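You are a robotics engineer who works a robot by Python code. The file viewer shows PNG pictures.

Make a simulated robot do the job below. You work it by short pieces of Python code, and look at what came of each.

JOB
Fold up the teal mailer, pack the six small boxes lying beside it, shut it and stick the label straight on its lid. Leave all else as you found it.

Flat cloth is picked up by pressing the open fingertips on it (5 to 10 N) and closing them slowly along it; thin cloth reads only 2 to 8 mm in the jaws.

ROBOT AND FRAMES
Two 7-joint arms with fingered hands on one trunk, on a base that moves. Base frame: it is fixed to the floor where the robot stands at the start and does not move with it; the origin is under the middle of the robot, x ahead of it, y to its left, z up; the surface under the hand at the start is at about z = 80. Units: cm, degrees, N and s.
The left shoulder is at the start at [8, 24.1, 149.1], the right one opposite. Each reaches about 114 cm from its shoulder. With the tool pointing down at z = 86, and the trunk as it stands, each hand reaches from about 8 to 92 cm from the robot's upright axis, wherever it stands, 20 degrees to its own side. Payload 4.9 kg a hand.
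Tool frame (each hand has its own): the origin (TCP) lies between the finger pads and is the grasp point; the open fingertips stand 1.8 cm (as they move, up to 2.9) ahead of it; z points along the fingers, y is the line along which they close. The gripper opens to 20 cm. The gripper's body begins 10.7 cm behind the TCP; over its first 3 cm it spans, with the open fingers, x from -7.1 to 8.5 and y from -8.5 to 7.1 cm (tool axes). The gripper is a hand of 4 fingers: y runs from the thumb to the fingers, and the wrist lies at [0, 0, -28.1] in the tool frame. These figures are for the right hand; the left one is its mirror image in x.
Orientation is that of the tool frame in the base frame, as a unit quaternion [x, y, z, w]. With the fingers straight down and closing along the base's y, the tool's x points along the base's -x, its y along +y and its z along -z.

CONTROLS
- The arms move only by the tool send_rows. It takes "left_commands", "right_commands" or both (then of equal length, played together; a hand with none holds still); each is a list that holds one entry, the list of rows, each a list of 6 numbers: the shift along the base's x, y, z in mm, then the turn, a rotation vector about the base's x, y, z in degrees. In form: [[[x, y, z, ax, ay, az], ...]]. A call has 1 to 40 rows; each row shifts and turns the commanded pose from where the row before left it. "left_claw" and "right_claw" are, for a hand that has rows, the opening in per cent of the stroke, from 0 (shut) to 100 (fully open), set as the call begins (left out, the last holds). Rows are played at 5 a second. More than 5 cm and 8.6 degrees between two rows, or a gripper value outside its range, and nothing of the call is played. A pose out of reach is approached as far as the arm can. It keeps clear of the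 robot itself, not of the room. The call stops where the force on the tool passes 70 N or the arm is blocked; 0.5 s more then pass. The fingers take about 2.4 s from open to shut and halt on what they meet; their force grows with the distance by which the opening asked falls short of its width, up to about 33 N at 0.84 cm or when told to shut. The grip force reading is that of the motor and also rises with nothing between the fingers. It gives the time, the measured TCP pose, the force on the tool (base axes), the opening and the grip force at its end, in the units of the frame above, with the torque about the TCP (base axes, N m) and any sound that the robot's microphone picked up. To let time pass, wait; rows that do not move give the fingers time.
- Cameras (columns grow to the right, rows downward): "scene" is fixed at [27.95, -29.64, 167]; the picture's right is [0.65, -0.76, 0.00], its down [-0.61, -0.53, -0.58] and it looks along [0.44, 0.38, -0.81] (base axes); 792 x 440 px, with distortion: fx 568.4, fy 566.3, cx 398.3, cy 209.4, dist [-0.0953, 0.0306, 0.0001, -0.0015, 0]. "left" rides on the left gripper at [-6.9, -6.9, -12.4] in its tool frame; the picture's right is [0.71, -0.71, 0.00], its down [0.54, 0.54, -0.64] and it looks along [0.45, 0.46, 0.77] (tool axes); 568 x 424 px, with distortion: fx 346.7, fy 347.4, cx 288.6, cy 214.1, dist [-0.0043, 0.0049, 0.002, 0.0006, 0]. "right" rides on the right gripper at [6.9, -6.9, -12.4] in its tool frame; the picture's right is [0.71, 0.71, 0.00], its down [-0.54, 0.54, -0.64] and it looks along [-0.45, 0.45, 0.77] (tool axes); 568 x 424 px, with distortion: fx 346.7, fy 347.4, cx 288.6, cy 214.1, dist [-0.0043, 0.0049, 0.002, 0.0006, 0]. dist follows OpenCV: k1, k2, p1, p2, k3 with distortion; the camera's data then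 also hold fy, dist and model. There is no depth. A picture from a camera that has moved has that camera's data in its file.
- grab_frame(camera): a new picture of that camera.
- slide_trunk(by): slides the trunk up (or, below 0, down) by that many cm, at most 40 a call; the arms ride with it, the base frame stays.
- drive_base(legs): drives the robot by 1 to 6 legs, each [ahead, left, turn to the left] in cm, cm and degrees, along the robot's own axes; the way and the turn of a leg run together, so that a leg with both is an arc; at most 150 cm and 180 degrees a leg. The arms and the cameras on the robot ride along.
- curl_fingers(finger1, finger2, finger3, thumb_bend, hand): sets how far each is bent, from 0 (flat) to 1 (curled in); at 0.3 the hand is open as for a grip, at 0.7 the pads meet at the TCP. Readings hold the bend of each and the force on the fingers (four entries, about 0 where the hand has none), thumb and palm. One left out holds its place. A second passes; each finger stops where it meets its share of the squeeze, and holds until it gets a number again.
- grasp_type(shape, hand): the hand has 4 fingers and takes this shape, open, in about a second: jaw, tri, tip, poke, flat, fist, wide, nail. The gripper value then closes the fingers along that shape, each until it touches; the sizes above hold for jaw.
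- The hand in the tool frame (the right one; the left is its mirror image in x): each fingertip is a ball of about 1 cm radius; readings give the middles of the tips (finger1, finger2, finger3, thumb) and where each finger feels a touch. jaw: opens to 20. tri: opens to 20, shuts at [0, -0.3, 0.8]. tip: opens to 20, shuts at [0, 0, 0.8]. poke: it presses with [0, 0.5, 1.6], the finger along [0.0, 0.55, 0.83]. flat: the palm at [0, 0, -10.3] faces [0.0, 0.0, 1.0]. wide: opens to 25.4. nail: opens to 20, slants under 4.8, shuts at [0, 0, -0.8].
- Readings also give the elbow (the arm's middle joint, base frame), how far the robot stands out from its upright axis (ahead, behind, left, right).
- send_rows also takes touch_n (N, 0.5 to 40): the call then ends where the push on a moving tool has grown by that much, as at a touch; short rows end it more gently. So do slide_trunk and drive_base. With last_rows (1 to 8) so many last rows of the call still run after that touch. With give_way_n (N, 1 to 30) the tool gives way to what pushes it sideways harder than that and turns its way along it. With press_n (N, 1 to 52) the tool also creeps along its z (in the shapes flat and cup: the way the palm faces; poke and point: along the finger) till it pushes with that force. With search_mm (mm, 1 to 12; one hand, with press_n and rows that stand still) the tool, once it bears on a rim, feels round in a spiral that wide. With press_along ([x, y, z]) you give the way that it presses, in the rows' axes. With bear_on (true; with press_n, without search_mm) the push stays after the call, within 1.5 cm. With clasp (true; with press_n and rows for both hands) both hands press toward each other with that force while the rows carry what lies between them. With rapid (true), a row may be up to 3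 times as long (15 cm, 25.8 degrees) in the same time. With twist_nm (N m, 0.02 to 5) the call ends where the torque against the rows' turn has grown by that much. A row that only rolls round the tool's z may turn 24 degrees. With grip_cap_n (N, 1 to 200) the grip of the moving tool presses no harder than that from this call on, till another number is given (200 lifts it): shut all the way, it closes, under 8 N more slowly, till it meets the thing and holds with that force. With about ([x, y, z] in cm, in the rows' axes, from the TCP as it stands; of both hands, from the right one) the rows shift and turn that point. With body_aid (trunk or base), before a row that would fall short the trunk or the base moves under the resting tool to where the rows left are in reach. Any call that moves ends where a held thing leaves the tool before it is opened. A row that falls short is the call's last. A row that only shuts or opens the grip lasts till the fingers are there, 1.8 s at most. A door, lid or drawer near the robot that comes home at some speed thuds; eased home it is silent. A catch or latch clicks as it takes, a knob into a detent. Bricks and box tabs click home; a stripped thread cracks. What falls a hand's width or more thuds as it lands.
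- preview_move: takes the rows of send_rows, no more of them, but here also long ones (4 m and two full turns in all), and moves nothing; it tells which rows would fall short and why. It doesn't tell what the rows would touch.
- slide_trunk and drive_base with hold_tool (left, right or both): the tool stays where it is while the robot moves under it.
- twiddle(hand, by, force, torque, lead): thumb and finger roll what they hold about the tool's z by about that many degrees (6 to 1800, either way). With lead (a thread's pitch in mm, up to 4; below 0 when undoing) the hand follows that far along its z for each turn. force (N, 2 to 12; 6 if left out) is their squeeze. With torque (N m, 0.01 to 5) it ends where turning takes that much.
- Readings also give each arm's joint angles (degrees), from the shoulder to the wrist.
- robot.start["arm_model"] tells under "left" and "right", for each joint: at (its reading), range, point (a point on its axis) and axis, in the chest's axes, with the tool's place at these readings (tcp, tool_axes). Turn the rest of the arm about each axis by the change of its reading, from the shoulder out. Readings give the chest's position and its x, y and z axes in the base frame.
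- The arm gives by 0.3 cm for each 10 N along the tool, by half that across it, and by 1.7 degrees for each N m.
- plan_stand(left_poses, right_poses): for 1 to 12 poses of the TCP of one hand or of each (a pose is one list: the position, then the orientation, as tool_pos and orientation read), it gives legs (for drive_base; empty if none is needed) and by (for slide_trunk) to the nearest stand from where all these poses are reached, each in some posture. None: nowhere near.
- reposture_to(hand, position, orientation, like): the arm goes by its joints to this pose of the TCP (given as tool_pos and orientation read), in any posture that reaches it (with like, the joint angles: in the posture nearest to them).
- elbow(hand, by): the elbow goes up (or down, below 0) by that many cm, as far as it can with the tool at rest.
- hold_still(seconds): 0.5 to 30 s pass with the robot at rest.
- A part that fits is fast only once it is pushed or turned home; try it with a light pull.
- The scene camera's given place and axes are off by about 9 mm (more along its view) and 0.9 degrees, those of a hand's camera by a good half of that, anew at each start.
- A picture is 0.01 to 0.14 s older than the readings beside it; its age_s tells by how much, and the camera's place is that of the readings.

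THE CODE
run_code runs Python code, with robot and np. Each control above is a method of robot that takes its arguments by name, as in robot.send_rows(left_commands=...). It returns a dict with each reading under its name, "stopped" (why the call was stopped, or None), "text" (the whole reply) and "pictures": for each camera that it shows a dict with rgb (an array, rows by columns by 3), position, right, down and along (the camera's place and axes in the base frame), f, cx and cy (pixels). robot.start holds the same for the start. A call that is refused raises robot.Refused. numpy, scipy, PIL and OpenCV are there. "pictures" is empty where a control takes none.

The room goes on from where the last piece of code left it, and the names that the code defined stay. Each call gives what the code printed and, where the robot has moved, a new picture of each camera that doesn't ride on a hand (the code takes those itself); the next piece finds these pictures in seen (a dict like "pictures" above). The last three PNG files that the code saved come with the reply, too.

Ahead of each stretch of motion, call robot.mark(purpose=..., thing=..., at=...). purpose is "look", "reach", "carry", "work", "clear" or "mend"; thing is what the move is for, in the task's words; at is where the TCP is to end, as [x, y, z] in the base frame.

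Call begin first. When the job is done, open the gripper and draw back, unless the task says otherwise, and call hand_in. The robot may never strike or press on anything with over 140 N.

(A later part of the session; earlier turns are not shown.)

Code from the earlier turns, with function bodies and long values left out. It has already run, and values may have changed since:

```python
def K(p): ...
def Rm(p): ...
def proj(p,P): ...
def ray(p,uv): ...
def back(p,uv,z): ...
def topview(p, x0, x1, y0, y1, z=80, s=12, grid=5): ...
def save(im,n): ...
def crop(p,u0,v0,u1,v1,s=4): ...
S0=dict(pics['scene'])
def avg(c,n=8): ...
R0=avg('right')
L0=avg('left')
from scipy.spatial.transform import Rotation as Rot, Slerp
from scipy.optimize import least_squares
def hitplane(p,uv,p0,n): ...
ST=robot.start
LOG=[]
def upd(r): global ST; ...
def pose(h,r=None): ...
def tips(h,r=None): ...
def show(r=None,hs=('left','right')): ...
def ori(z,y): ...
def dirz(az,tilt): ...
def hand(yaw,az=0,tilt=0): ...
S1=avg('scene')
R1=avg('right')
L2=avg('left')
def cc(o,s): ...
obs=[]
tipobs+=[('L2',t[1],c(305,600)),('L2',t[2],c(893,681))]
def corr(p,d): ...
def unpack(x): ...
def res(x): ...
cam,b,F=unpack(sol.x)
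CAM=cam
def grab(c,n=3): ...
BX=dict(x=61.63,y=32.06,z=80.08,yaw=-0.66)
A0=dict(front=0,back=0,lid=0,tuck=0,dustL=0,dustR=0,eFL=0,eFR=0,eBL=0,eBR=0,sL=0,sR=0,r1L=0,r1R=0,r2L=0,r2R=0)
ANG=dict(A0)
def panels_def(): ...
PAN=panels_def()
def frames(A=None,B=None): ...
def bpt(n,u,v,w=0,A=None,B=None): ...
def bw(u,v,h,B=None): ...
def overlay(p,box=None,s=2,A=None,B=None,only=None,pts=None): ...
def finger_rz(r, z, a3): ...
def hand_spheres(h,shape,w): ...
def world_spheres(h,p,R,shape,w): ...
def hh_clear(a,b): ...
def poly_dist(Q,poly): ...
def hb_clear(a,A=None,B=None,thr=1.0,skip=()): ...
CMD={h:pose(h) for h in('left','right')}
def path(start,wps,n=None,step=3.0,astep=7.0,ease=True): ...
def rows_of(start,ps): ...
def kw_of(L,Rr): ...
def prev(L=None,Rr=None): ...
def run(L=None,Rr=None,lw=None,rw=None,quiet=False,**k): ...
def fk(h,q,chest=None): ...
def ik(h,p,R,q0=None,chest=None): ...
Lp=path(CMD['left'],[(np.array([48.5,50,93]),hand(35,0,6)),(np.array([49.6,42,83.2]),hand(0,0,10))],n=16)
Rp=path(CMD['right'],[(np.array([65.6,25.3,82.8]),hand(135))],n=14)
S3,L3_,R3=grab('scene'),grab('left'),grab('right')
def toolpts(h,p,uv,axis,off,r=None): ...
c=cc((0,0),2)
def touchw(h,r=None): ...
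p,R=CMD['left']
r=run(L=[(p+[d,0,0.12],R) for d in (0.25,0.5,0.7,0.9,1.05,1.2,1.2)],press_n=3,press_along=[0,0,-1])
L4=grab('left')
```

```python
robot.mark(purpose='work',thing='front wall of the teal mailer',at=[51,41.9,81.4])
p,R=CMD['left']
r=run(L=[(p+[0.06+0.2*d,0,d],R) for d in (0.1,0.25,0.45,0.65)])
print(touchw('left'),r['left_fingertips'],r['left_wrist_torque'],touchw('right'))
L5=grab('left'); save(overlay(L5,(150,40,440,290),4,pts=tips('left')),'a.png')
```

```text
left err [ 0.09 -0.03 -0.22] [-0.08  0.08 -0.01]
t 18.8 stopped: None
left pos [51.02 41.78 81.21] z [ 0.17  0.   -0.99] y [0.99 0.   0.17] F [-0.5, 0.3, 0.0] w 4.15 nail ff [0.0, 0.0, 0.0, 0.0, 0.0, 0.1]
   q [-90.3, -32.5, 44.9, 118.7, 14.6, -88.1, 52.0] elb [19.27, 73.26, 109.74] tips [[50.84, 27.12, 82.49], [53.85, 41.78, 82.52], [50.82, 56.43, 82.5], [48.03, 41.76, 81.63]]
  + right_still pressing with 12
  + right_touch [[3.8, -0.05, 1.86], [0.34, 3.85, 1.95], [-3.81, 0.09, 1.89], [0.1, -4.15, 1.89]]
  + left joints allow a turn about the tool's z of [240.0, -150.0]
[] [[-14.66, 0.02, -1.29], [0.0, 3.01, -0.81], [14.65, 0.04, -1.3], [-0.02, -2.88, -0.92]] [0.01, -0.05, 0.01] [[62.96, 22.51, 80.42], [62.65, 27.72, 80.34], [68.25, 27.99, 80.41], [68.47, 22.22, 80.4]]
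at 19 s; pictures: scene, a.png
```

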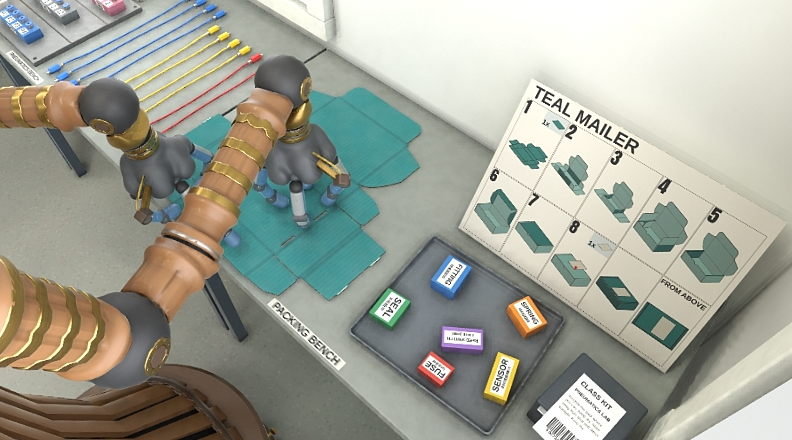

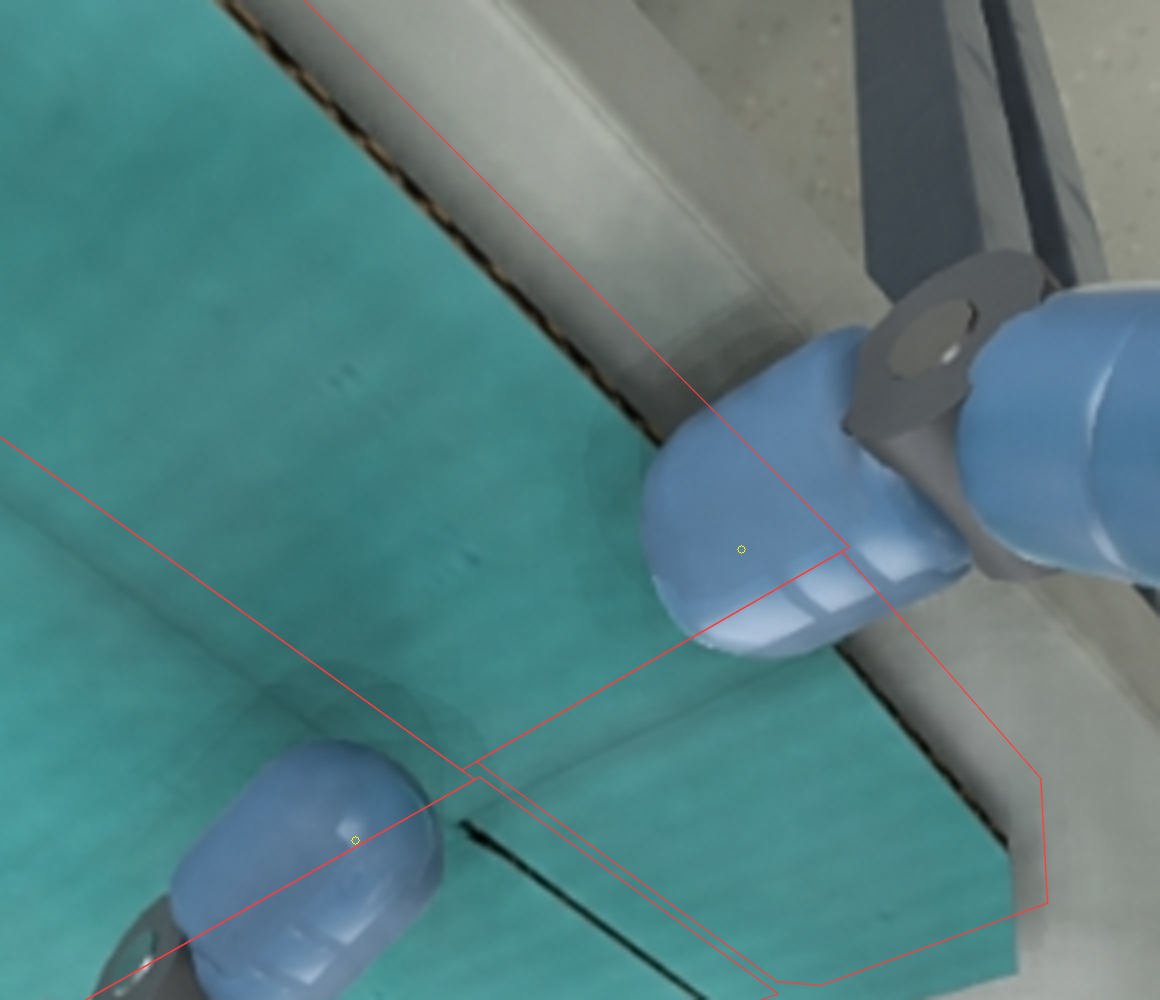

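```python
from scipy.ndimage import map_coordinates
def tealness(rgb):
    f=rgb.astype(float); r,g,b=f[...,0],f[...,1],f[...,2]
    return (g-r)-np.clip(b-g-8,0,None)*3
def outer_samples(step=0.8):
    out=[]
    for n,(par,p0,ax,poly) in PAN.items():
        poly=np.array(poly,float); cen=poly.mean(0)
        for i in range(len(poly)):
            a,b=poly[i],poly[(i+1)%len(poly)]; Ln=np.linalg.norm(b-a)
            if Ln<1.5: continue
            e=(b-a)/Ln; nn=np.array([e[1],-e[0]]); nn*=np.sign(nn@(a-cen))
            for t in np.arange(0.5,Ln-0.4,step):
                q=a+e*t; out.append((n,q,e,nn))
    return out
SAMP=outer_samples()
def edge_obs(p,A,B,rng=8,only=None):
    Tm=tealness(p['rgb']); Fm=frames(A,B); ob=[]; h,w=Tm.shape; rgb=p['rgb'].astype(float)
    for n,q,e,nn in SAMP:
        if only and n not in only: continue
        R,t=Fm[n]; P=R@np.r_[q,0]+t; side=np.sign(R[:,2]@(p['position']-P))*0.075
        # skip hinge edges
        par,p0,ax,_=PAN[n]; skip=False
        for m,(pp,pp0,aax,_) in PAN.items():
            if (m==n or pp==n) and pp0 is not None:
                if abs(np.array([aax[1],-aax[0]])@(q-np.array(pp0)))<0.05: skip=True
        if skip: continue
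        P=P+R[:,2]*side; uv=proj(p,[P,P+R@np.r_[e,0]*.2,P+R@np.r_[nn,0]*.2])
        if not(rng+3<uv[0,0]<w-rng-3 and rng+3<uv[0,1]<h-rng-3): continue
        d=uv[1]-uv[0]; d/=np.linalg.norm(d); m=np.array([d[1],-d[0]]); m*=np.sign(m@(uv[2]-uv[0]))
        s=np.arange(-rng-2,rng+2.01,.25); X=uv[0]+s[:,None]*m
        v=np.mean([map_coordinates(Tm,[X[:,1]+k*d[1],X[:,0]+k*d[0]],order=1) for k in(-1,0,1)],0)
        hi,lo=v[:6].mean(),v[-6:].mean()
        if hi<40 or lo>20 or lo<-14: continue
        cr=np.where((v[:-1]>(hi+lo)/2)&(v[1:]<=(hi+lo)/2))[0]
        if len(cr)!=1: continue
        k=cr[0]; ss=s[k]+.25*(v[k]-(hi+lo)/2)/(v[k]-v[k+1]); ob.append((n,np.r_[q,side],uv[0]+ss*m,m))
    return ob
def edge_res(p,ob,Fm):
    if not ob: return np.zeros(0)
    P=np.array([Fm[n][0]@q+Fm[n][1] for n,q,_,_ in ob]); uv=proj(p,P)
    return ((uv-np.array([o[2] for o in ob]))*np.array([o[3] for o in ob])).sum(1)
def fitbox(views,free,A=None,B=None,rngs=(12,7,4,3),only=None,picks=()):
    A=dict(A or ANG); B=dict(B or BX)
    def setx(x):
        a,b=dict(A),dict(B)
        for k,v in zip(free,x): (b if k in b else a)[k]=float(v)
        return a,b
    x=np.array([B[k] if k in B else A[k] for k in free],float); xi=x.copy()
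    for rg in rngs:
        a,b=setx(x); OB=[edge_obs(p,a,b,rg,only) for p in views]
        def f(x):
            Fm=frames(*setx(x))
            return np.concatenate([edge_res(p,o,Fm) for p,o in zip(views,OB)]+[2*(proj(p,Fm[n][0]@np.array(q,float)+Fm[n][1])[0]-uv) for p,n,q,uv in picks]+[(x-xi)*0.01])
        s=least_squares(f,x,loss='soft_l1',f_scale=0.7); x=s.x
    sd=np.sqrt(np.diag(np.linalg.pinv(s.jac.T@s.jac)))
    print({k:(round(float(v),2),round(float(e),2)) for k,v,e in zip(free,x,sd)},[len(o) for o in OB],'med',np.median(np.abs(s.fun)).round(2))
    return setx(x)
# joint refinement of the camera mounts with the untouched blank
def uncorr(p,d):
    q=dict(p); R=Rot.from_rotvec(np.radians(d[3:])).as_matrix().T@Rm(p); q['right'],q['down'],q['along']=R; q['position']=p['position']-R.T@d[:3]; return q
RAW=[(S0,'scene'),(S1,'scene'),(R0,'right'),(R1,'right'),(L0,'left'),(L2,'left'),(uncorr(L3_,CAM['left']),'left'),(uncorr(R3,CAM['right']),'right')]
ST3=[r for r in LOG if abs(r['clock']-11.9)<.06][0]
c2=cc((0,0),2)
pk=[(7,(5.43,-10.93),c2(526,188)),(7,(2.39,-10.93),c2(666,189)),(7,(-2.39,-10.93),c2(882,190)),(7,(5.43,10.93),c2(549,699)),(7,(2.39,10.93),c2(621,699)),(6,(2.39,10.93),c2(334,541)),(6,(5.43,10.93),c2(298,558))]
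x=np.r_[CAM['scene'],CAM['left'],CAM['right'],BX['x'],BX['y'],BX['z'],BX['yaw']]
cn={'scene':0,'left':6,'right':12}; vi={'S':0,'R0':2,'R1':3,'L0':4,'L2':5}
for rg in(8,5,3):
    mk=lambda x:dict(zip(('x','y','z','yaw'),x[18:22]))
    OB=[edge_obs(corr(p,x[cn[c]:cn[c]+6]),A0,mk(x),rg) for p,c in RAW]
    def f(x):
        V=[corr(p,x[cn[c]:cn[c]+6]) for p,c in RAW]; Fm=frames(A0,mk(x)); Rb,tb=Fm['base']
        o=[edge_res(v,ob,Fm)*(0.6 if i>1 else 0.9) for i,(v,ob) in enumerate(zip(V,OB))]
        o+=[(proj(V[i],Rb@np.r_[q,.075]+tb)[0]-uv)*.7 for i,q,uv in pk]
        o+=[(proj(V[vi[vw]],Rb@np.r_[F[n][0]*su,F[n][1]*sv,.075]+tb)[0]-uv)*.7 for vw,n,su,sv,uv in obs if n in('so','si')]
        o+=[(proj(V[vi[vw]],P)[0]-uv)/(1.5 if vw=='S' else 3) for vw,P,uv in tipobs]
        o+=[x[:6]/[.6,.6,.9,.6,.6,.6],x[6:12]/[.3,.3,.4,.35,.35,.35],x[12:18]/[.3,.3,.4,.35,.35,.35],[(x[20]-80.15)/.1]]
        return np.concatenate(o)
    s=least_squares(f,x,loss='soft_l1'); x=s.x
print(x,[len(o) for o in OB],np.median(np.abs(s.fun)))
L5r=uncorr(L5,CAM['left']); L4r=uncorr(L4,CAM['left'])
CAM={'scene':x[:6],'left':x[6:12],'right':x[12:18]}; BX=mk(x); BX0=dict(BX)
L5=corr(L5r,CAM['left']); S5=grab('scene'); R5=grab('right')
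a,b=fitbox([S5,R5],['x','y','yaw'])
a,b=fitbox([S5,R5,L5],['x','y','yaw','front'],B=b,rngs=(10,6,4))
save(overlay(L5,s=2,A=a,B=b,pts=tips('left')),'a.png'); save(overlay(S5,(140,70,430,310),5,A=a,B=b),'b.png')
```

```text
[-0.04  0.2   1.18 -0.47 -0.27  0.95  0.13 -0.05  0.63 -0.01 -0.1   0.53 -0.39 -0.01 -0.18  0.1   0.37 -0.14 61.69 32.16 80.15 -0.6 ] [138, 128, 133, 76, 12, 13, 79, 36] 0.2032124866375175
{'x': (61.94, 0.02), 'y': (32.35, 0.03), 'yaw': (-2.05, 0.07)} [135, 26] med 0.29
{'x': (62.01, 0.01), 'y': (32.28, 0.03), 'yaw': (-2.22, 0.05), 'front': (1.25, 0.25)} [136, 25, 72] med 0.38
at 19 s; pictures: a.png, b.png
```

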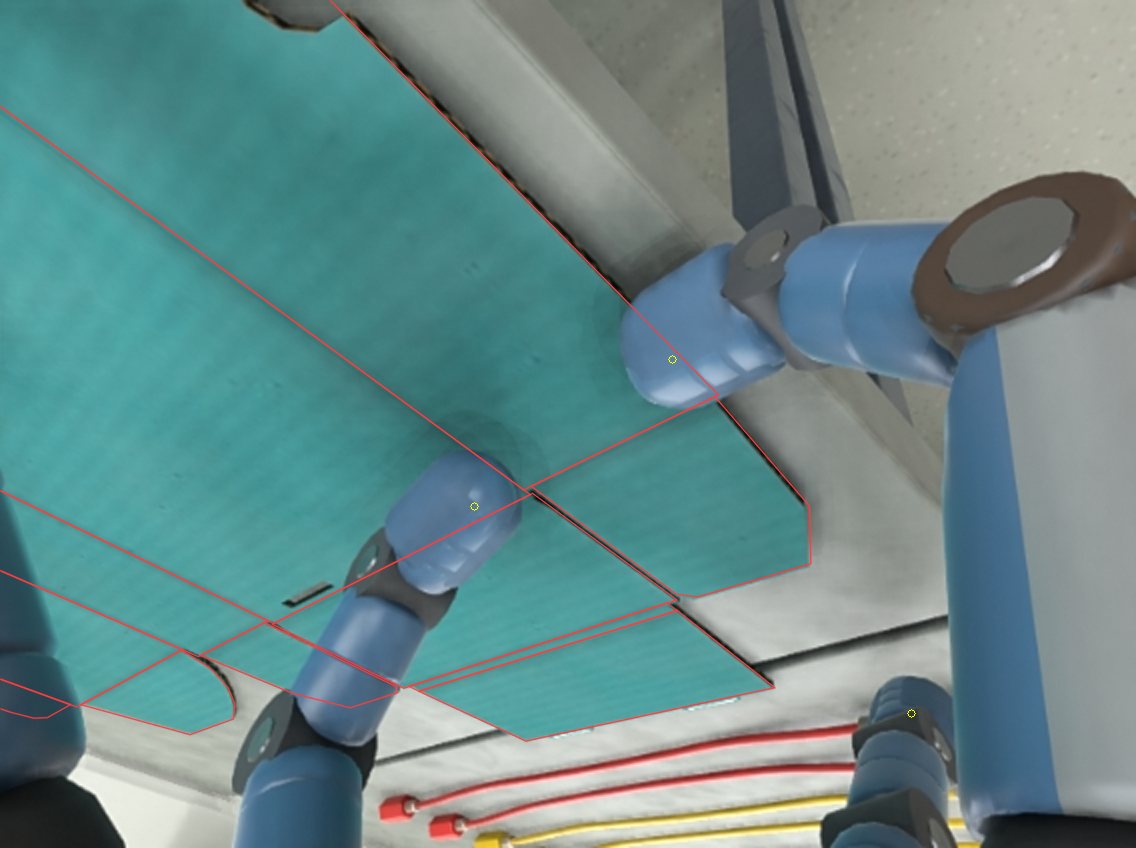

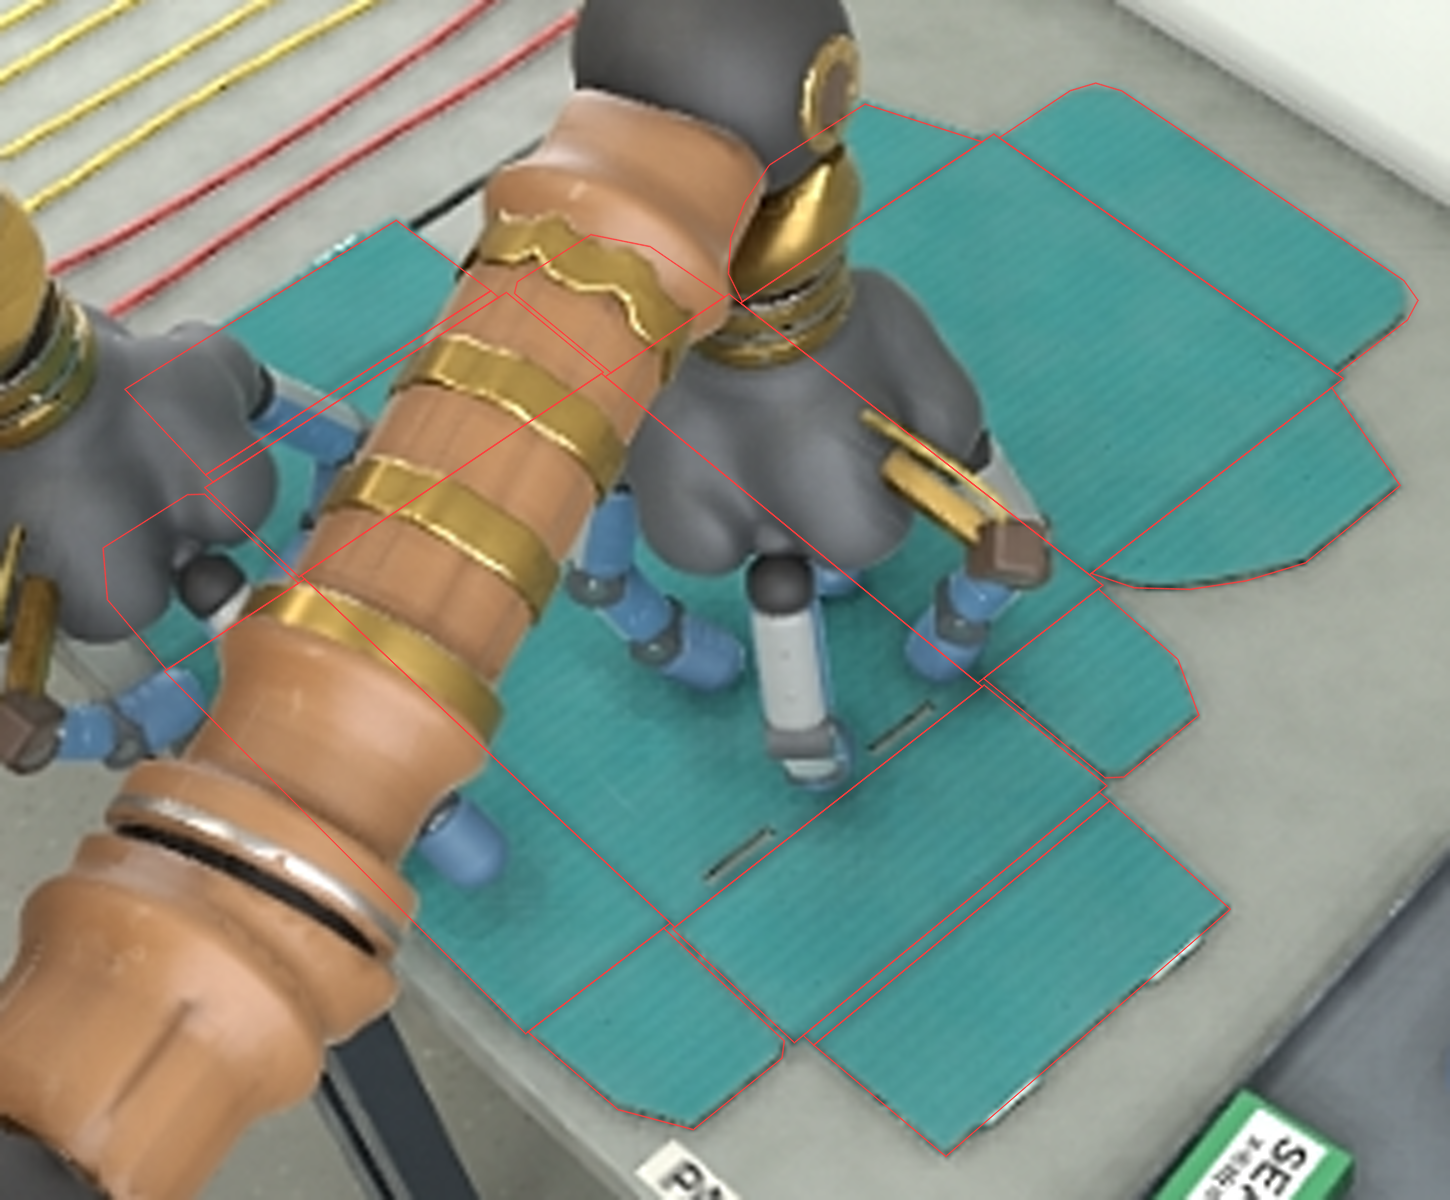

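```python
L4=corr(L4r,CAM['left'])
for nm,v,bb in(('S5',S5,b),('L5',L5,b),('L4',L4,dict(b,yaw=-1.6,x=61.9)),('L3',corr(RAW[6][0],CAM['left']),BX0),('S1',corr(S1,CAM['scene']),BX0)):
    print(nm,end=' '); fitbox([v],['x','y','yaw','front'],B=bb,rngs=(10,6,4))
A5=grab('left',8)
save(np.hstack([crop(L4,150,0,440,300,3),crop(A5,150,0,440,300,3)]),'a.png')
S5=grab('scene',8)
save(np.hstack([crop(S1,200,200,340,310,6),crop(S5,200,200,340,310,6)]),'b.png')
```

```text
S5 {'x': (62.01, 0.03), 'y': (32.39, 0.04), 'yaw': (-2.15, 0.1), 'front': (2.06, 1.67)} [135] med 0.15
L5 {'x': (61.96, 0.04), 'y': (32.19, 0.03), 'yaw': (-2.3, 0.1), 'front': (2.03, 0.57)} [72] med 0.43
L4 {'x': (61.96, 0.03), 'y': (32.37, 0.04), 'yaw': (-1.38, 0.1), 'front': (-1.01, 0.52)} [72] med 0.21
L3 {'x': (61.66, 0.03), 'y': (32.18, 0.03), 'yaw': (-0.73, 0.08), 'front': (0.15, 0.55)} [78] med 0.26
S1 {'x': (61.66, 0.04), 'y': (32.16, 0.04), 'yaw': (-0.53, 0.12), 'front': (1.23, 1.63)} [131] med 0.2
at 19 s; pictures: a.png, b.png
```

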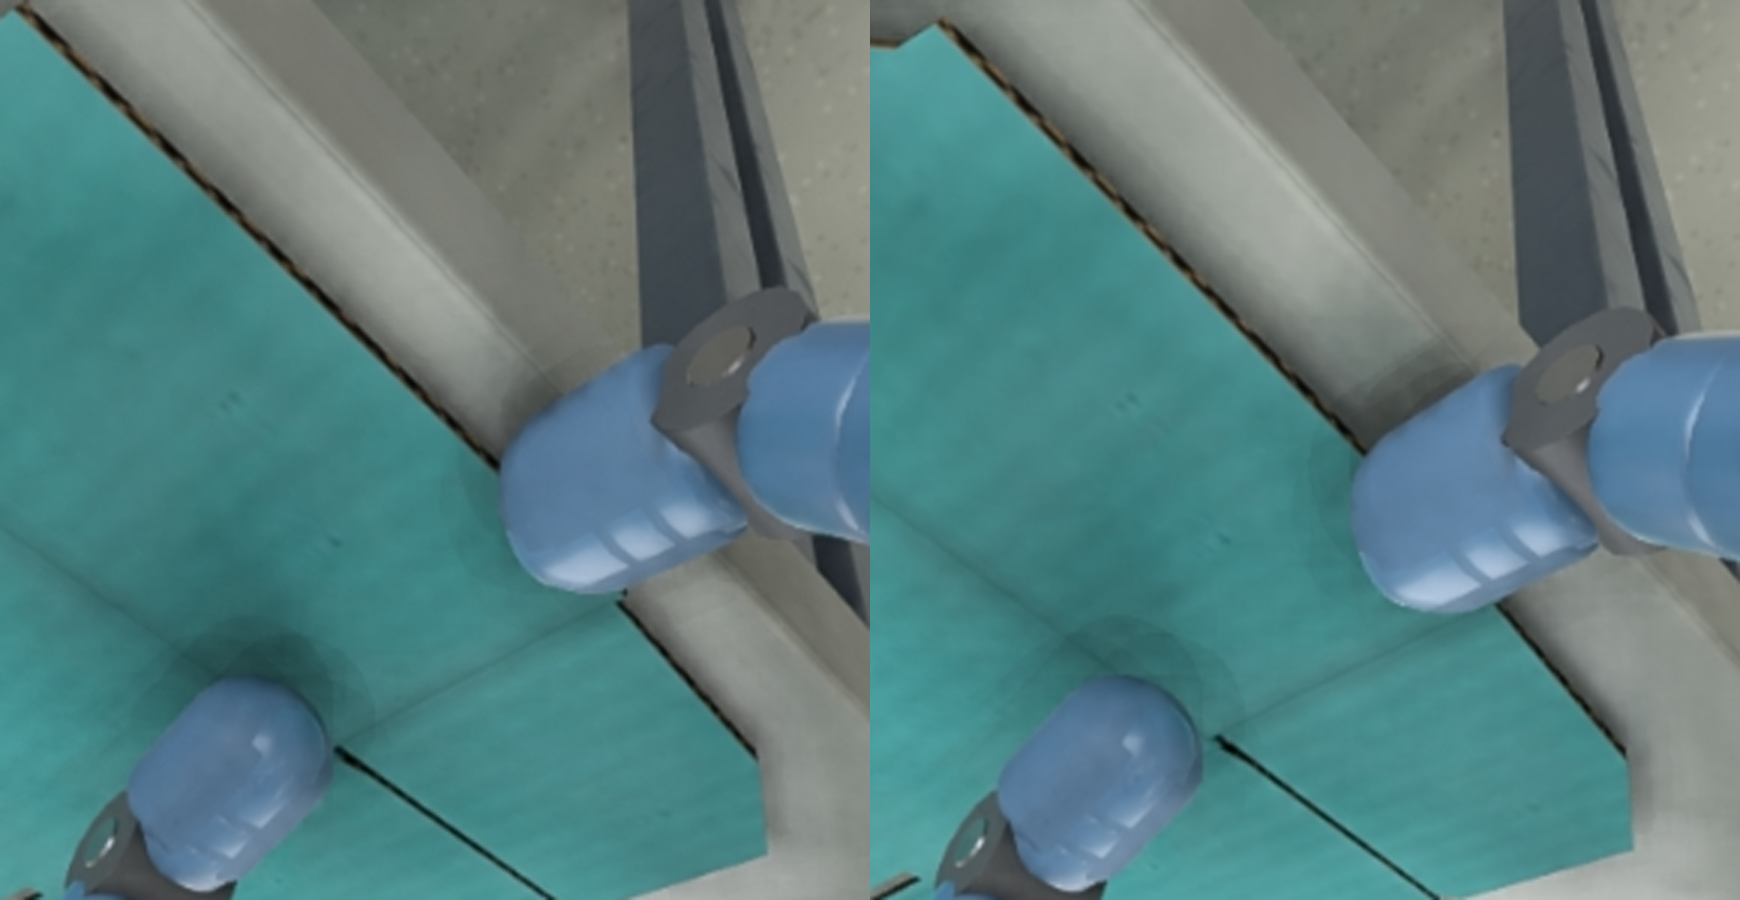

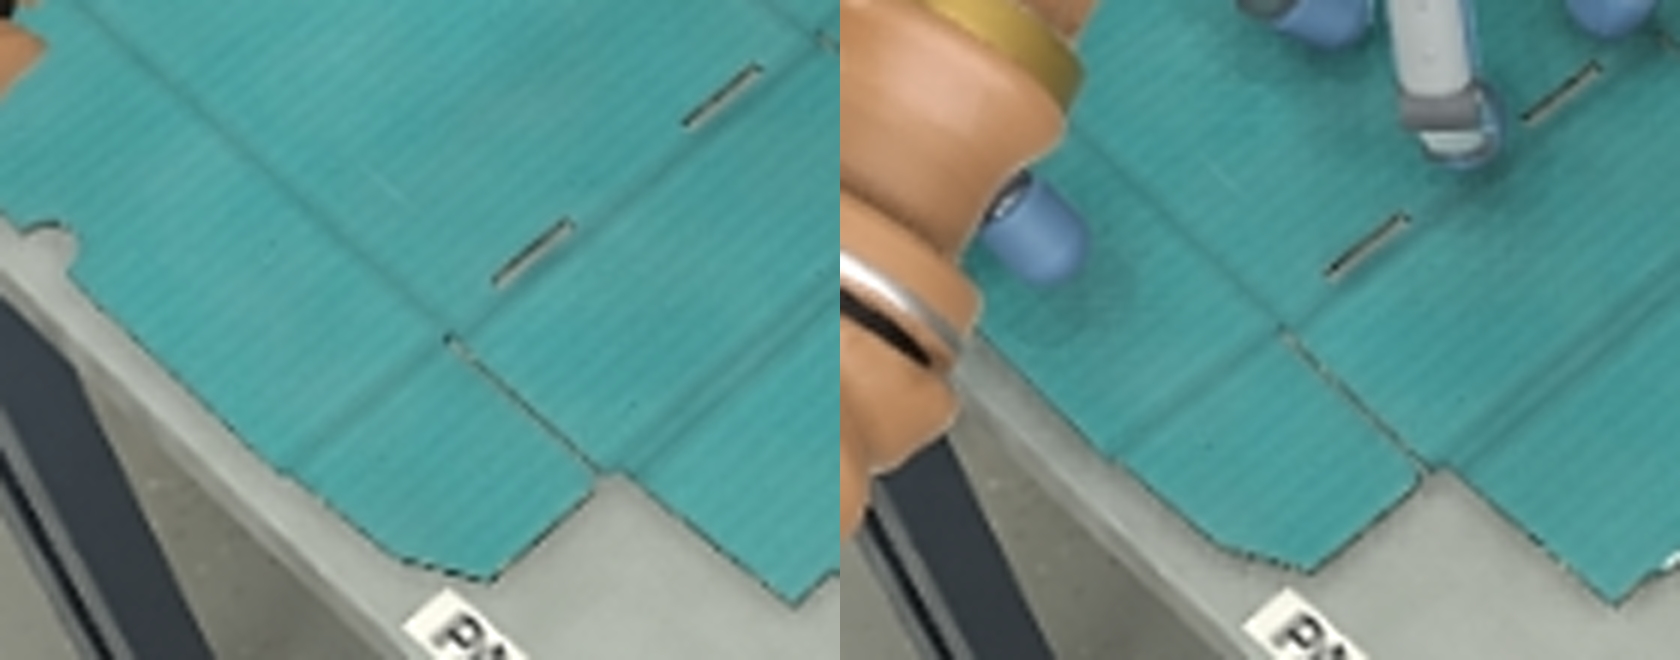

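```python
BX=dict(b,x=61.99,y=32.3,yaw=-2.2); ANG['front']=3
def at_tip(c,R,tip): return (np.array(c,float)-R.apply(tip),R)
TH=np.array([0,-3.0,-0.82])
Rn=hand(-2,-2,6)
robot.mark(purpose='work',thing='front wall of the teal mailer',at=[50.4,41.6,80.7])
r=run(L=[at_tip([47.5,41.8,81.75],hand(-1,-1,9),TH),at_tip([47.15,41.8,81.5],hand(-2,-2,7),TH),at_tip([47.15,41.8,81.2],Rn,TH),at_tip([47.3,41.8,81.1],Rn,TH),at_tip([47.55,41.8,81.1],Rn,TH)])
print(touchw('left'),r['left_fingertips'])
p,R=CMD['left']
r=run(L=[(p+[0,0,d],R) for d in (0,0,0,0,0.1,0.25,0.45,0.7,1.0,1.3,1.6)],press_n=2,press_along=[1,0,0])
print(touchw('left'),r['left_fingertips'])
L6=grab('left'); S6=grab('scene')
a,b=fitbox([S6,L6],['x','y','yaw','front'],A=dict(ANG,front=12),rngs=(14,10,6,4))
save(overlay(L6,s=2,A=a,B=b,pts=tips('left')),'a.png')
```

```text
left err [-0.03  0.01 -0.13] [-0.13 -0.24 -0.28]
t 20.3 stopped: None
left pos [50.59 41.7  80.47] z [ 0.11 -0.01 -0.99] y [ 0.99 -0.04  0.11] F [-1.0, 0.5, 1.8] w 4.18 nail ff [0.1, 0.0, 0.0, 0.0, 1.5, 0.0]
   q [-88.2, -29.8, 45.9, 116.9, 16.3, -90.4, 46.0] elb [18.68, 71.42, 108.82] tips [[49.89, 27.06, 81.79], [53.49, 41.59, 81.6], [51.07, 56.35, 81.74], [47.51, 41.89, 80.9]]
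  + left_touch [None, None, None, [-0.02, -3.14, 0.11]]
  + right_still pressing with 12
  + right_touch [[3.9, -0.01, 1.99], [0.03, 3.92, 2.03], [-3.95, -0.07, 2.01], [0.18, -4.36, 1.99]]
  + left joints allow a turn about the tool's z of [230.0, -150.0]
[None, None, None, [47.48, 41.8, 80.02]] [[-14.66, 0.02, -1.29], [0.0, 3.01, -0.81], [14.65, 0.04, -1.3], [0.07, -3.02, -0.76]]
left err [ 0.52  0.07 -0.08] [ 0.03 -0.24 -0.11]
t 23.0 stopped: None
left pos [51.14 41.76 82.12] z [ 0.11 -0.   -0.99] y [ 0.99 -0.04  0.11] F [0.0, -0.1, 1.2] w 4.29 nail ff [0.1, 0.0, 0.0, 0.0, 0.0, 0.0]
   q [-88.1, -29.1, 47.3, 118.4, 16.5, -92.7, 45.1] elb [18.92, 71.31, 108.78] tips [[50.48, 27.11, 83.4], [54.04, 41.65, 83.25], [51.58, 56.4, 83.43], [48.06, 41.94, 82.55]]
  + right_still pressing with 12
  + right_touch [[3.77, -0.04, 1.89], None, [-3.85, -0.06, 1.87], [0.08, -4.19, 1.84]]
  + left joints allow a turn about the tool's z of [230.0, -150.0]
[] [[-14.66, 0.02, -1.29], [0.0, 3.01, -0.81], [14.65, 0.04, -1.3], [0.07, -3.02, -0.76]]
{'x': (62.05, 0.02), 'y': (32.27, 0.03), 'yaw': (-2.3, 0.06), 'front': (2.21, 0.49)} [136, 72] med 0.4
at 23 s; pictures: scene, a.png
```

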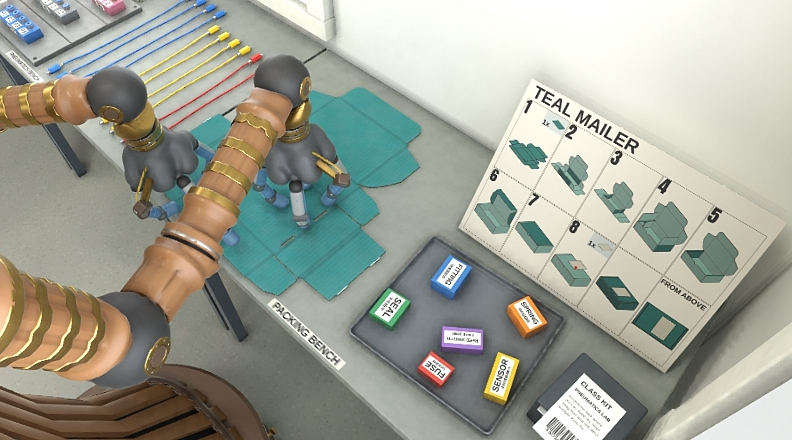

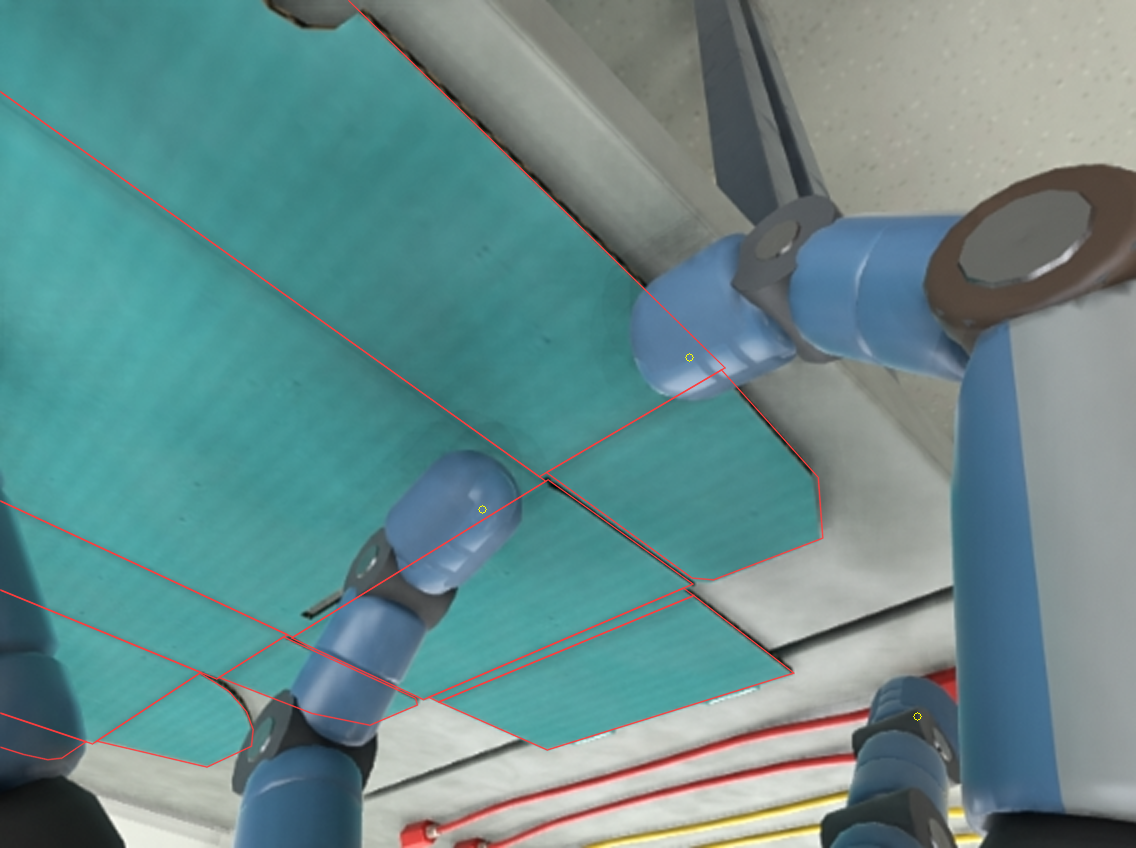

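```python
BX=dict(b); ANG['front']=2.2
robot.mark(purpose='mend',thing='front wall of the teal mailer',at=[50.9,41.7,80.6])
r=run(L=[at_tip(q,Rn,TH) for q in ([47.6,41.85,82.1],[47.25,41.85,81.55],[47.2,41.85,81.25],[47.25,41.85,81.2])])
print(touchw('left'),r['left_fingertips'])
p,R=CMD['left']
r=run(L=[(p+[d,0,0],R) for d in np.arange(0.15,1.3,0.12)],touch_n=2.0)
print(touchw('left'),r['left_fingertips'], 'edge',bpt('front',-13.8,9.6))
L6=grab('left'); save(overlay(L6,(150,40,440,290),4,pts=tips('left')),'a.png')
```

```text
left err [-0.13 -0.18 -0.16] [-0.4   0.01  0.36]
t 24.2 stopped: None
left pos [50.19 41.56 80.54] z [ 0.1  -0.01 -0.99] y [ 0.99 -0.03  0.1 ] F [0.3, 0.2, 0.5] w 4.29 nail ff [0.0, 0.1, 0.0, 0.1, 0.1, 0.0]
   q [-87.0, -29.6, 45.2, 117.2, 16.4, -90.6, 46.1] elb [18.11, 71.72, 108.66] tips [[49.65, 26.92, 81.93], [53.1, 41.48, 81.66], [50.51, 56.22, 81.73], [47.11, 41.72, 80.98]]
  + right_still pressing with 12
  + right_touch [[3.79, -0.07, 2.01], [0.05, 3.78, 1.85], [-3.8, -0.08, 1.85], None]
  + left joints allow a turn about the tool's z of [230.0, -150.0]
[] [[-14.66, 0.02, -1.29], [0.0, 3.01, -0.81], [14.65, 0.04, -1.3], [0.07, -3.02, -0.76]]
left err [-0.56  0.01 -0.14] [-0.48  0.09  0.35]
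t 26.7 stopped: stopped in row 10 (left hand): the force on the tool changed by as much as was asked; the commanded pose now lies on the row's line, as far along as the tool got
left pos [50.99 41.75 80.56] z [ 0.1  -0.01 -0.99] y [ 0.99 -0.03  0.1 ] F [-2.9, -0.1, 0.4] w 4.1 nail ff [0.0, 0.1, 0.0, 0.0, 3.5, 0.1]
   q [-87.3, -28.6, 46.7, 116.4, 16.5, -91.0, 44.8] elb [18.46, 70.94, 108.42] tips [[50.46, 27.11, 81.97], [53.9, 41.68, 81.68], [51.32, 56.41, 81.73], [47.85, 41.87, 80.88]]
  + left_touch [None, None, None, [-0.2, -2.49, 0.2]]
  + right_still pressing with 12
  + right_touch [[3.8, -0.04, 1.9], [0.03, 3.81, 1.89], [-3.83, 0.05, 1.86], [0.22, -4.26, 1.85]]
  + left joints allow a turn about the tool's z of [230.0, -150.0]
  + stopped in row 10 (left hand) the force on the tool changed by as much as was asked; the commanded pose now lies on the row's line, as far along as the tool got
[None, None, None, [48.53, 41.62, 80.11]] [[-14.66, 0.02, -1.29], [0.0, 3.01, -0.81], [14.65, 0.04, -1.3], [0.03, -3.09, -0.64]] edge [48.65 42.41 80.4 ]
at 27 s; pictures: scene, a.png
```

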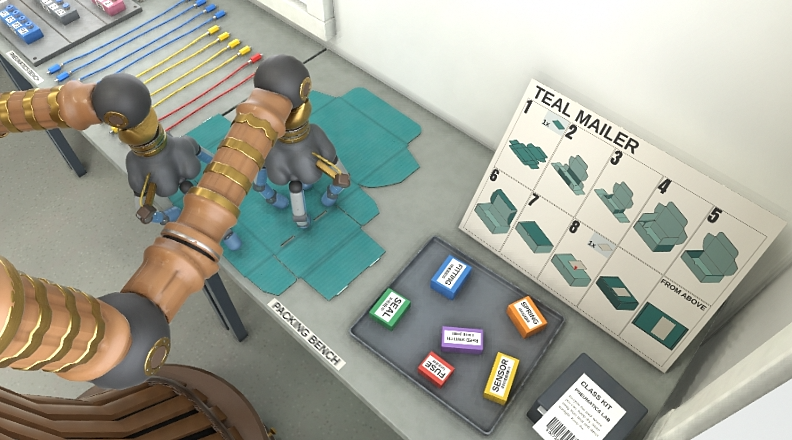

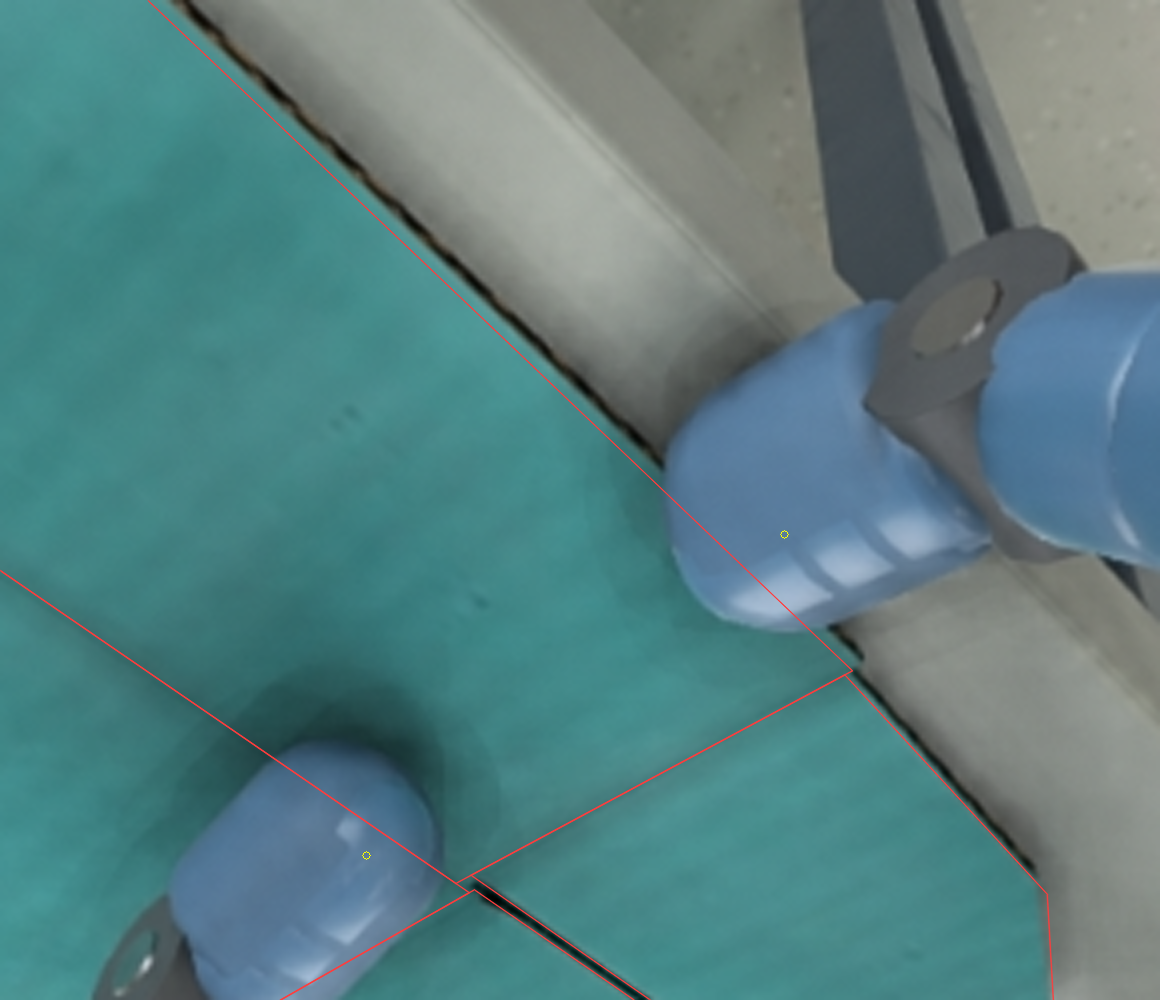

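```python
S6=grab('scene'); a,b=fitbox([S6,L6],['x','y','yaw','front'],rngs=(8,6,4))
robot.mark(purpose='work',thing='front wall of the teal mailer',at=[51.9,41.7,83.4])
p,R=CMD['left']
r=run(L=[(p+[6.4*(1-np.cos(np.radians(t)))+e,0,6.4*np.sin(np.radians(t))],R) for t,e in ((4,0.12),(12,0.2),(22,0.28),(27,0.3))])
print(touchw('left'),r['left_fingertips'])
L7=grab('left'); S7=grab('scene')
save(overlay(L7,s=2,pts=tips('left')),'a.png'); save(np.hstack([crop(S6,200,200,340,310,6),crop(S7,200,200,340,310,6)]),'b.png')
```

```text
{'x': (62.02, 0.02), 'y': (32.25, 0.03), 'yaw': (-2.15, 0.06), 'front': (0.38, 0.46)} [135, 72] med 0.43
left err [ 0.14 -0.33 -0.02] [ 0.08 -0.08  0.  ]
t 27.9 stopped: None
left pos [52.13 41.42 83.45] z [ 0.1  -0.01 -0.99] y [ 0.99 -0.03  0.1 ] F [-0.5, -0.6, -0.4] w 4.15 nail ff [0.1, 0.0, 0.0, 0.0, 0.0, 0.0]
   q [-87.8, -26.9, 50.2, 118.9, 16.8, -95.5, 42.7] elb [19.19, 69.86, 107.92] tips [[51.59, 26.78, 84.84], [55.04, 41.34, 84.57], [52.45, 56.08, 84.64], [48.95, 41.47, 83.9]]
  + right_still pressing with 12
  + right_touch [[3.88, -0.28, 2.0], [0.08, 3.81, 1.92], [-3.95, 0.23, 2.04], [0.15, -4.15, 1.98]]
  + left joints allow a turn about the tool's z of [230.0, -150.0]
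[] [[-14.66, 0.02, -1.29], [0.0, 3.01, -0.81], [14.65, 0.04, -1.3], [-0.04, -3.12, -0.78]]
at 28 s; pictures: scene, a.png, b.png
```

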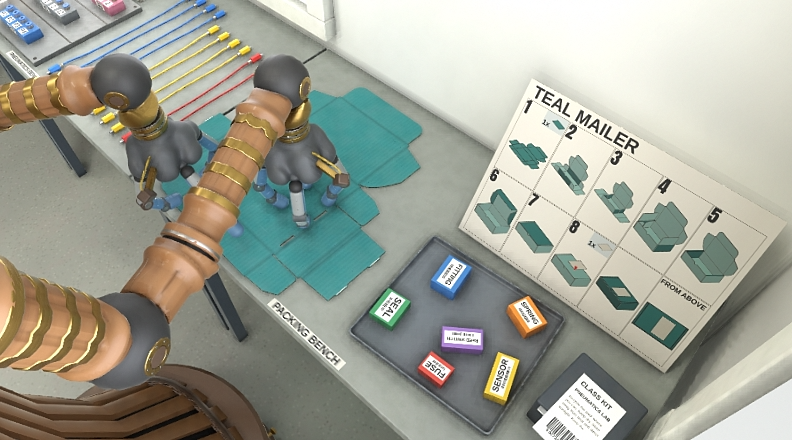

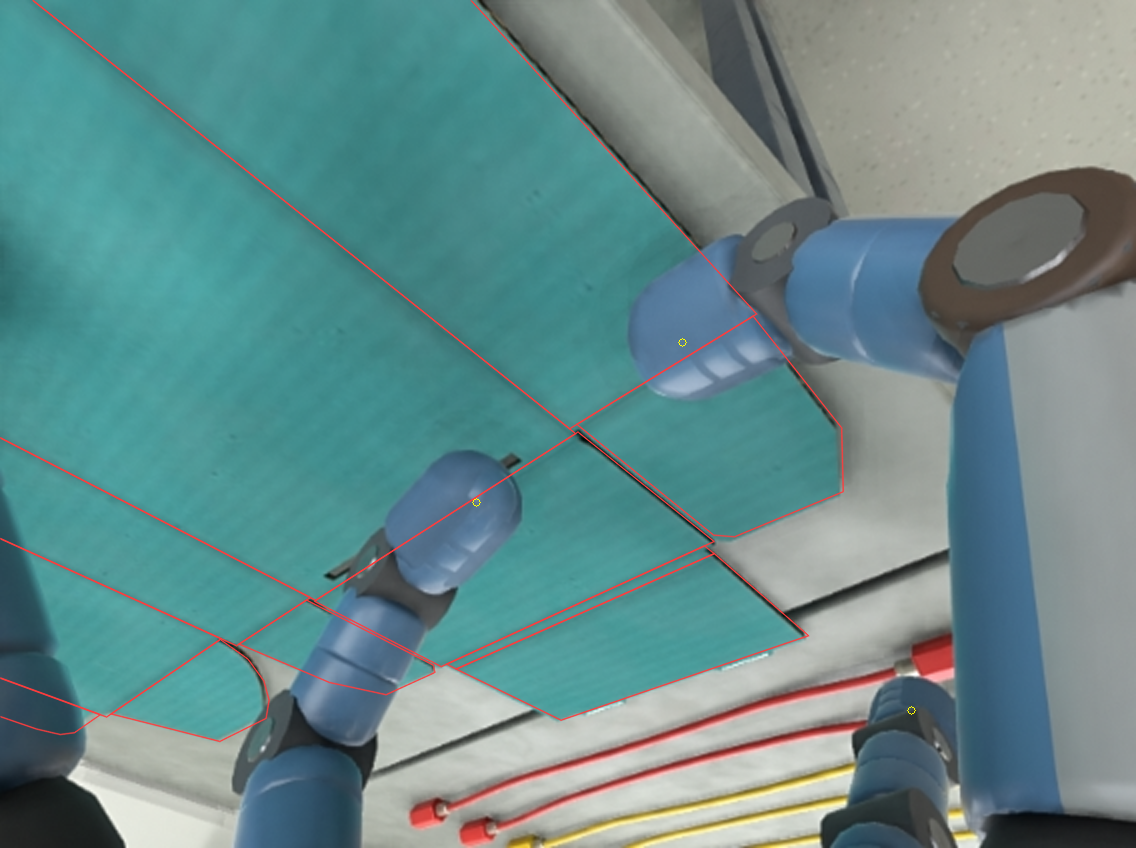

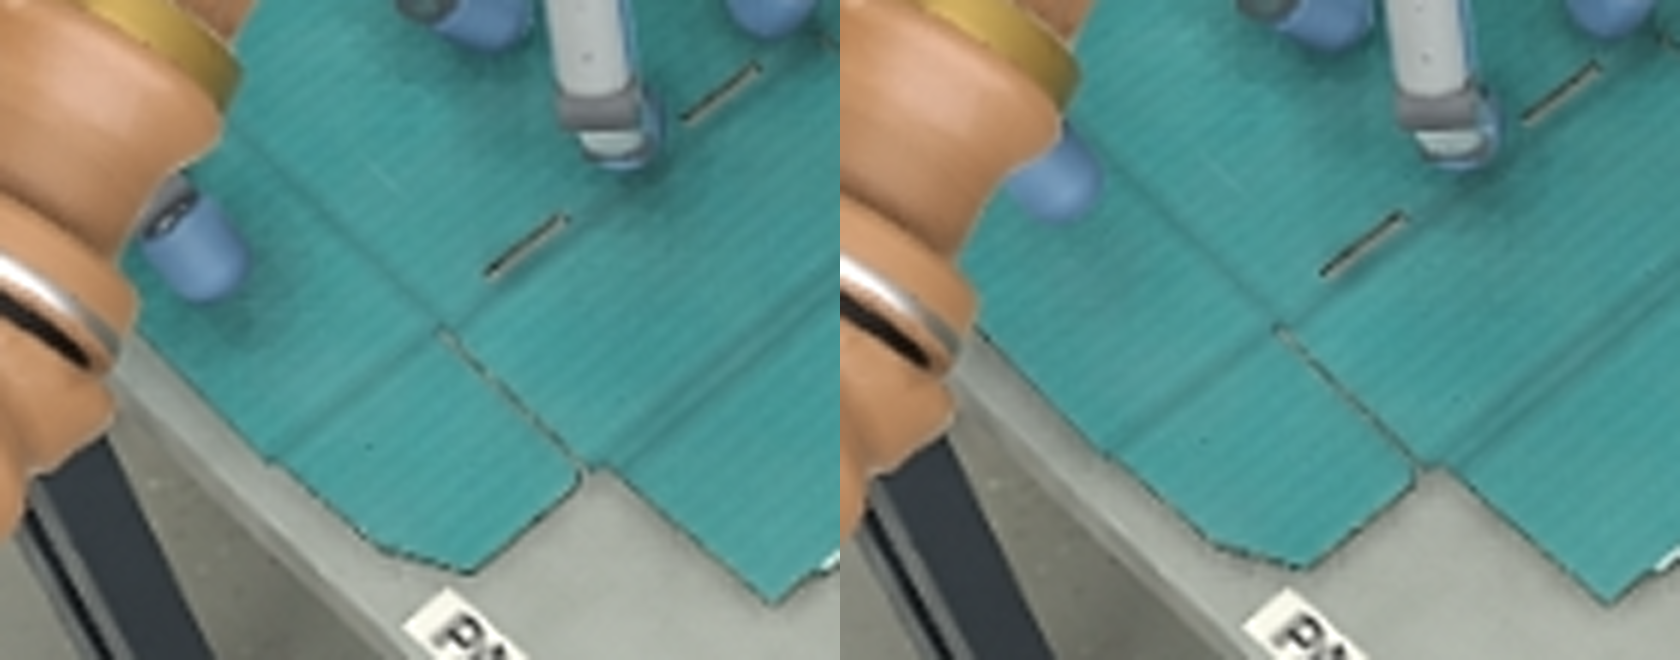

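```python
a,b=fitbox([S7,L7],['x','y','yaw','front'],rngs=(8,6,4)); BX=b; ANG['front']=0
print(back(L7,[c2(600,22),c2(790,195),c2(945,352)],80.05))
robot.mark(purpose='carry',thing='teal mailer (slide it over the table edge)',at=[54.6,25.4,82.3])
r=upd(robot.drive_base(legs=[[-11,0,0]])); show(r); print(r['robot x, y, heading'])
CMD={h:pose(h) for h in('left','right')}
S8=grab('scene'); L8=grab('left')
B=dict(BX,x=BX['x']-11)
save(overlay(S8,(100,70,430,350),4,B=B),'a.png'); save(overlay(L8,s=2,B=B),'b.png')
```

```text
{'x': (62.08, 0.02), 'y': (32.31, 0.03), 'yaw': (-2.63, 0.06), 'front': (-0.22, 0.7)} [134, 72] med 0.46
[[47.02 37.01 80.05]
 [46.48 42.29 80.05]
 [46.13 48.39 80.05]]
t 29.6 stopped: None
left pos [41.29 41.79 83.65] z [ 0.1  -0.01 -0.99] y [ 0.99 -0.03  0.1 ] F [0.5, 0.1, 0.3] w 4.15 nail ff [0.0, 0.1, 0.1, 0.1, 0.1, 0.0]
   q [-87.8, -26.9, 50.2, 118.9, 16.7, -95.5, 42.7] elb [8.15, 70.1, 107.73] tips [[40.75, 27.15, 85.04], [44.2, 41.71, 84.77], [41.61, 56.45, 84.84], [38.11, 41.84, 84.1]]
right pos [54.54 25.45 82.2 ] z [-0.01 -0.01 -1.  ] y [-0.71  0.7   0.  ] F [-6.5, 0.3, 16.1] w 6.12 jaw ff [11.1, 0.7, 3.4, 0.0, 0.0, 0.1]
   q [-37.8, 11.6, 16.7, 90.5, -3.5, -102.3, -114.6] elb [16.13, 10.84, 106.31] tips [[51.44, 22.62, 81.39], [51.8, 28.12, 81.43], [57.22, 28.25, 81.36], [57.26, 22.73, 81.41]]
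  + right_touch [[4.08, -0.28, 1.99], [-0.68, 3.81, 1.85], [-3.76, -0.38, 1.9], None]
[-2.74, 27.84, -0.4]
at 30 s; pictures: scene, a.png, b.png
```

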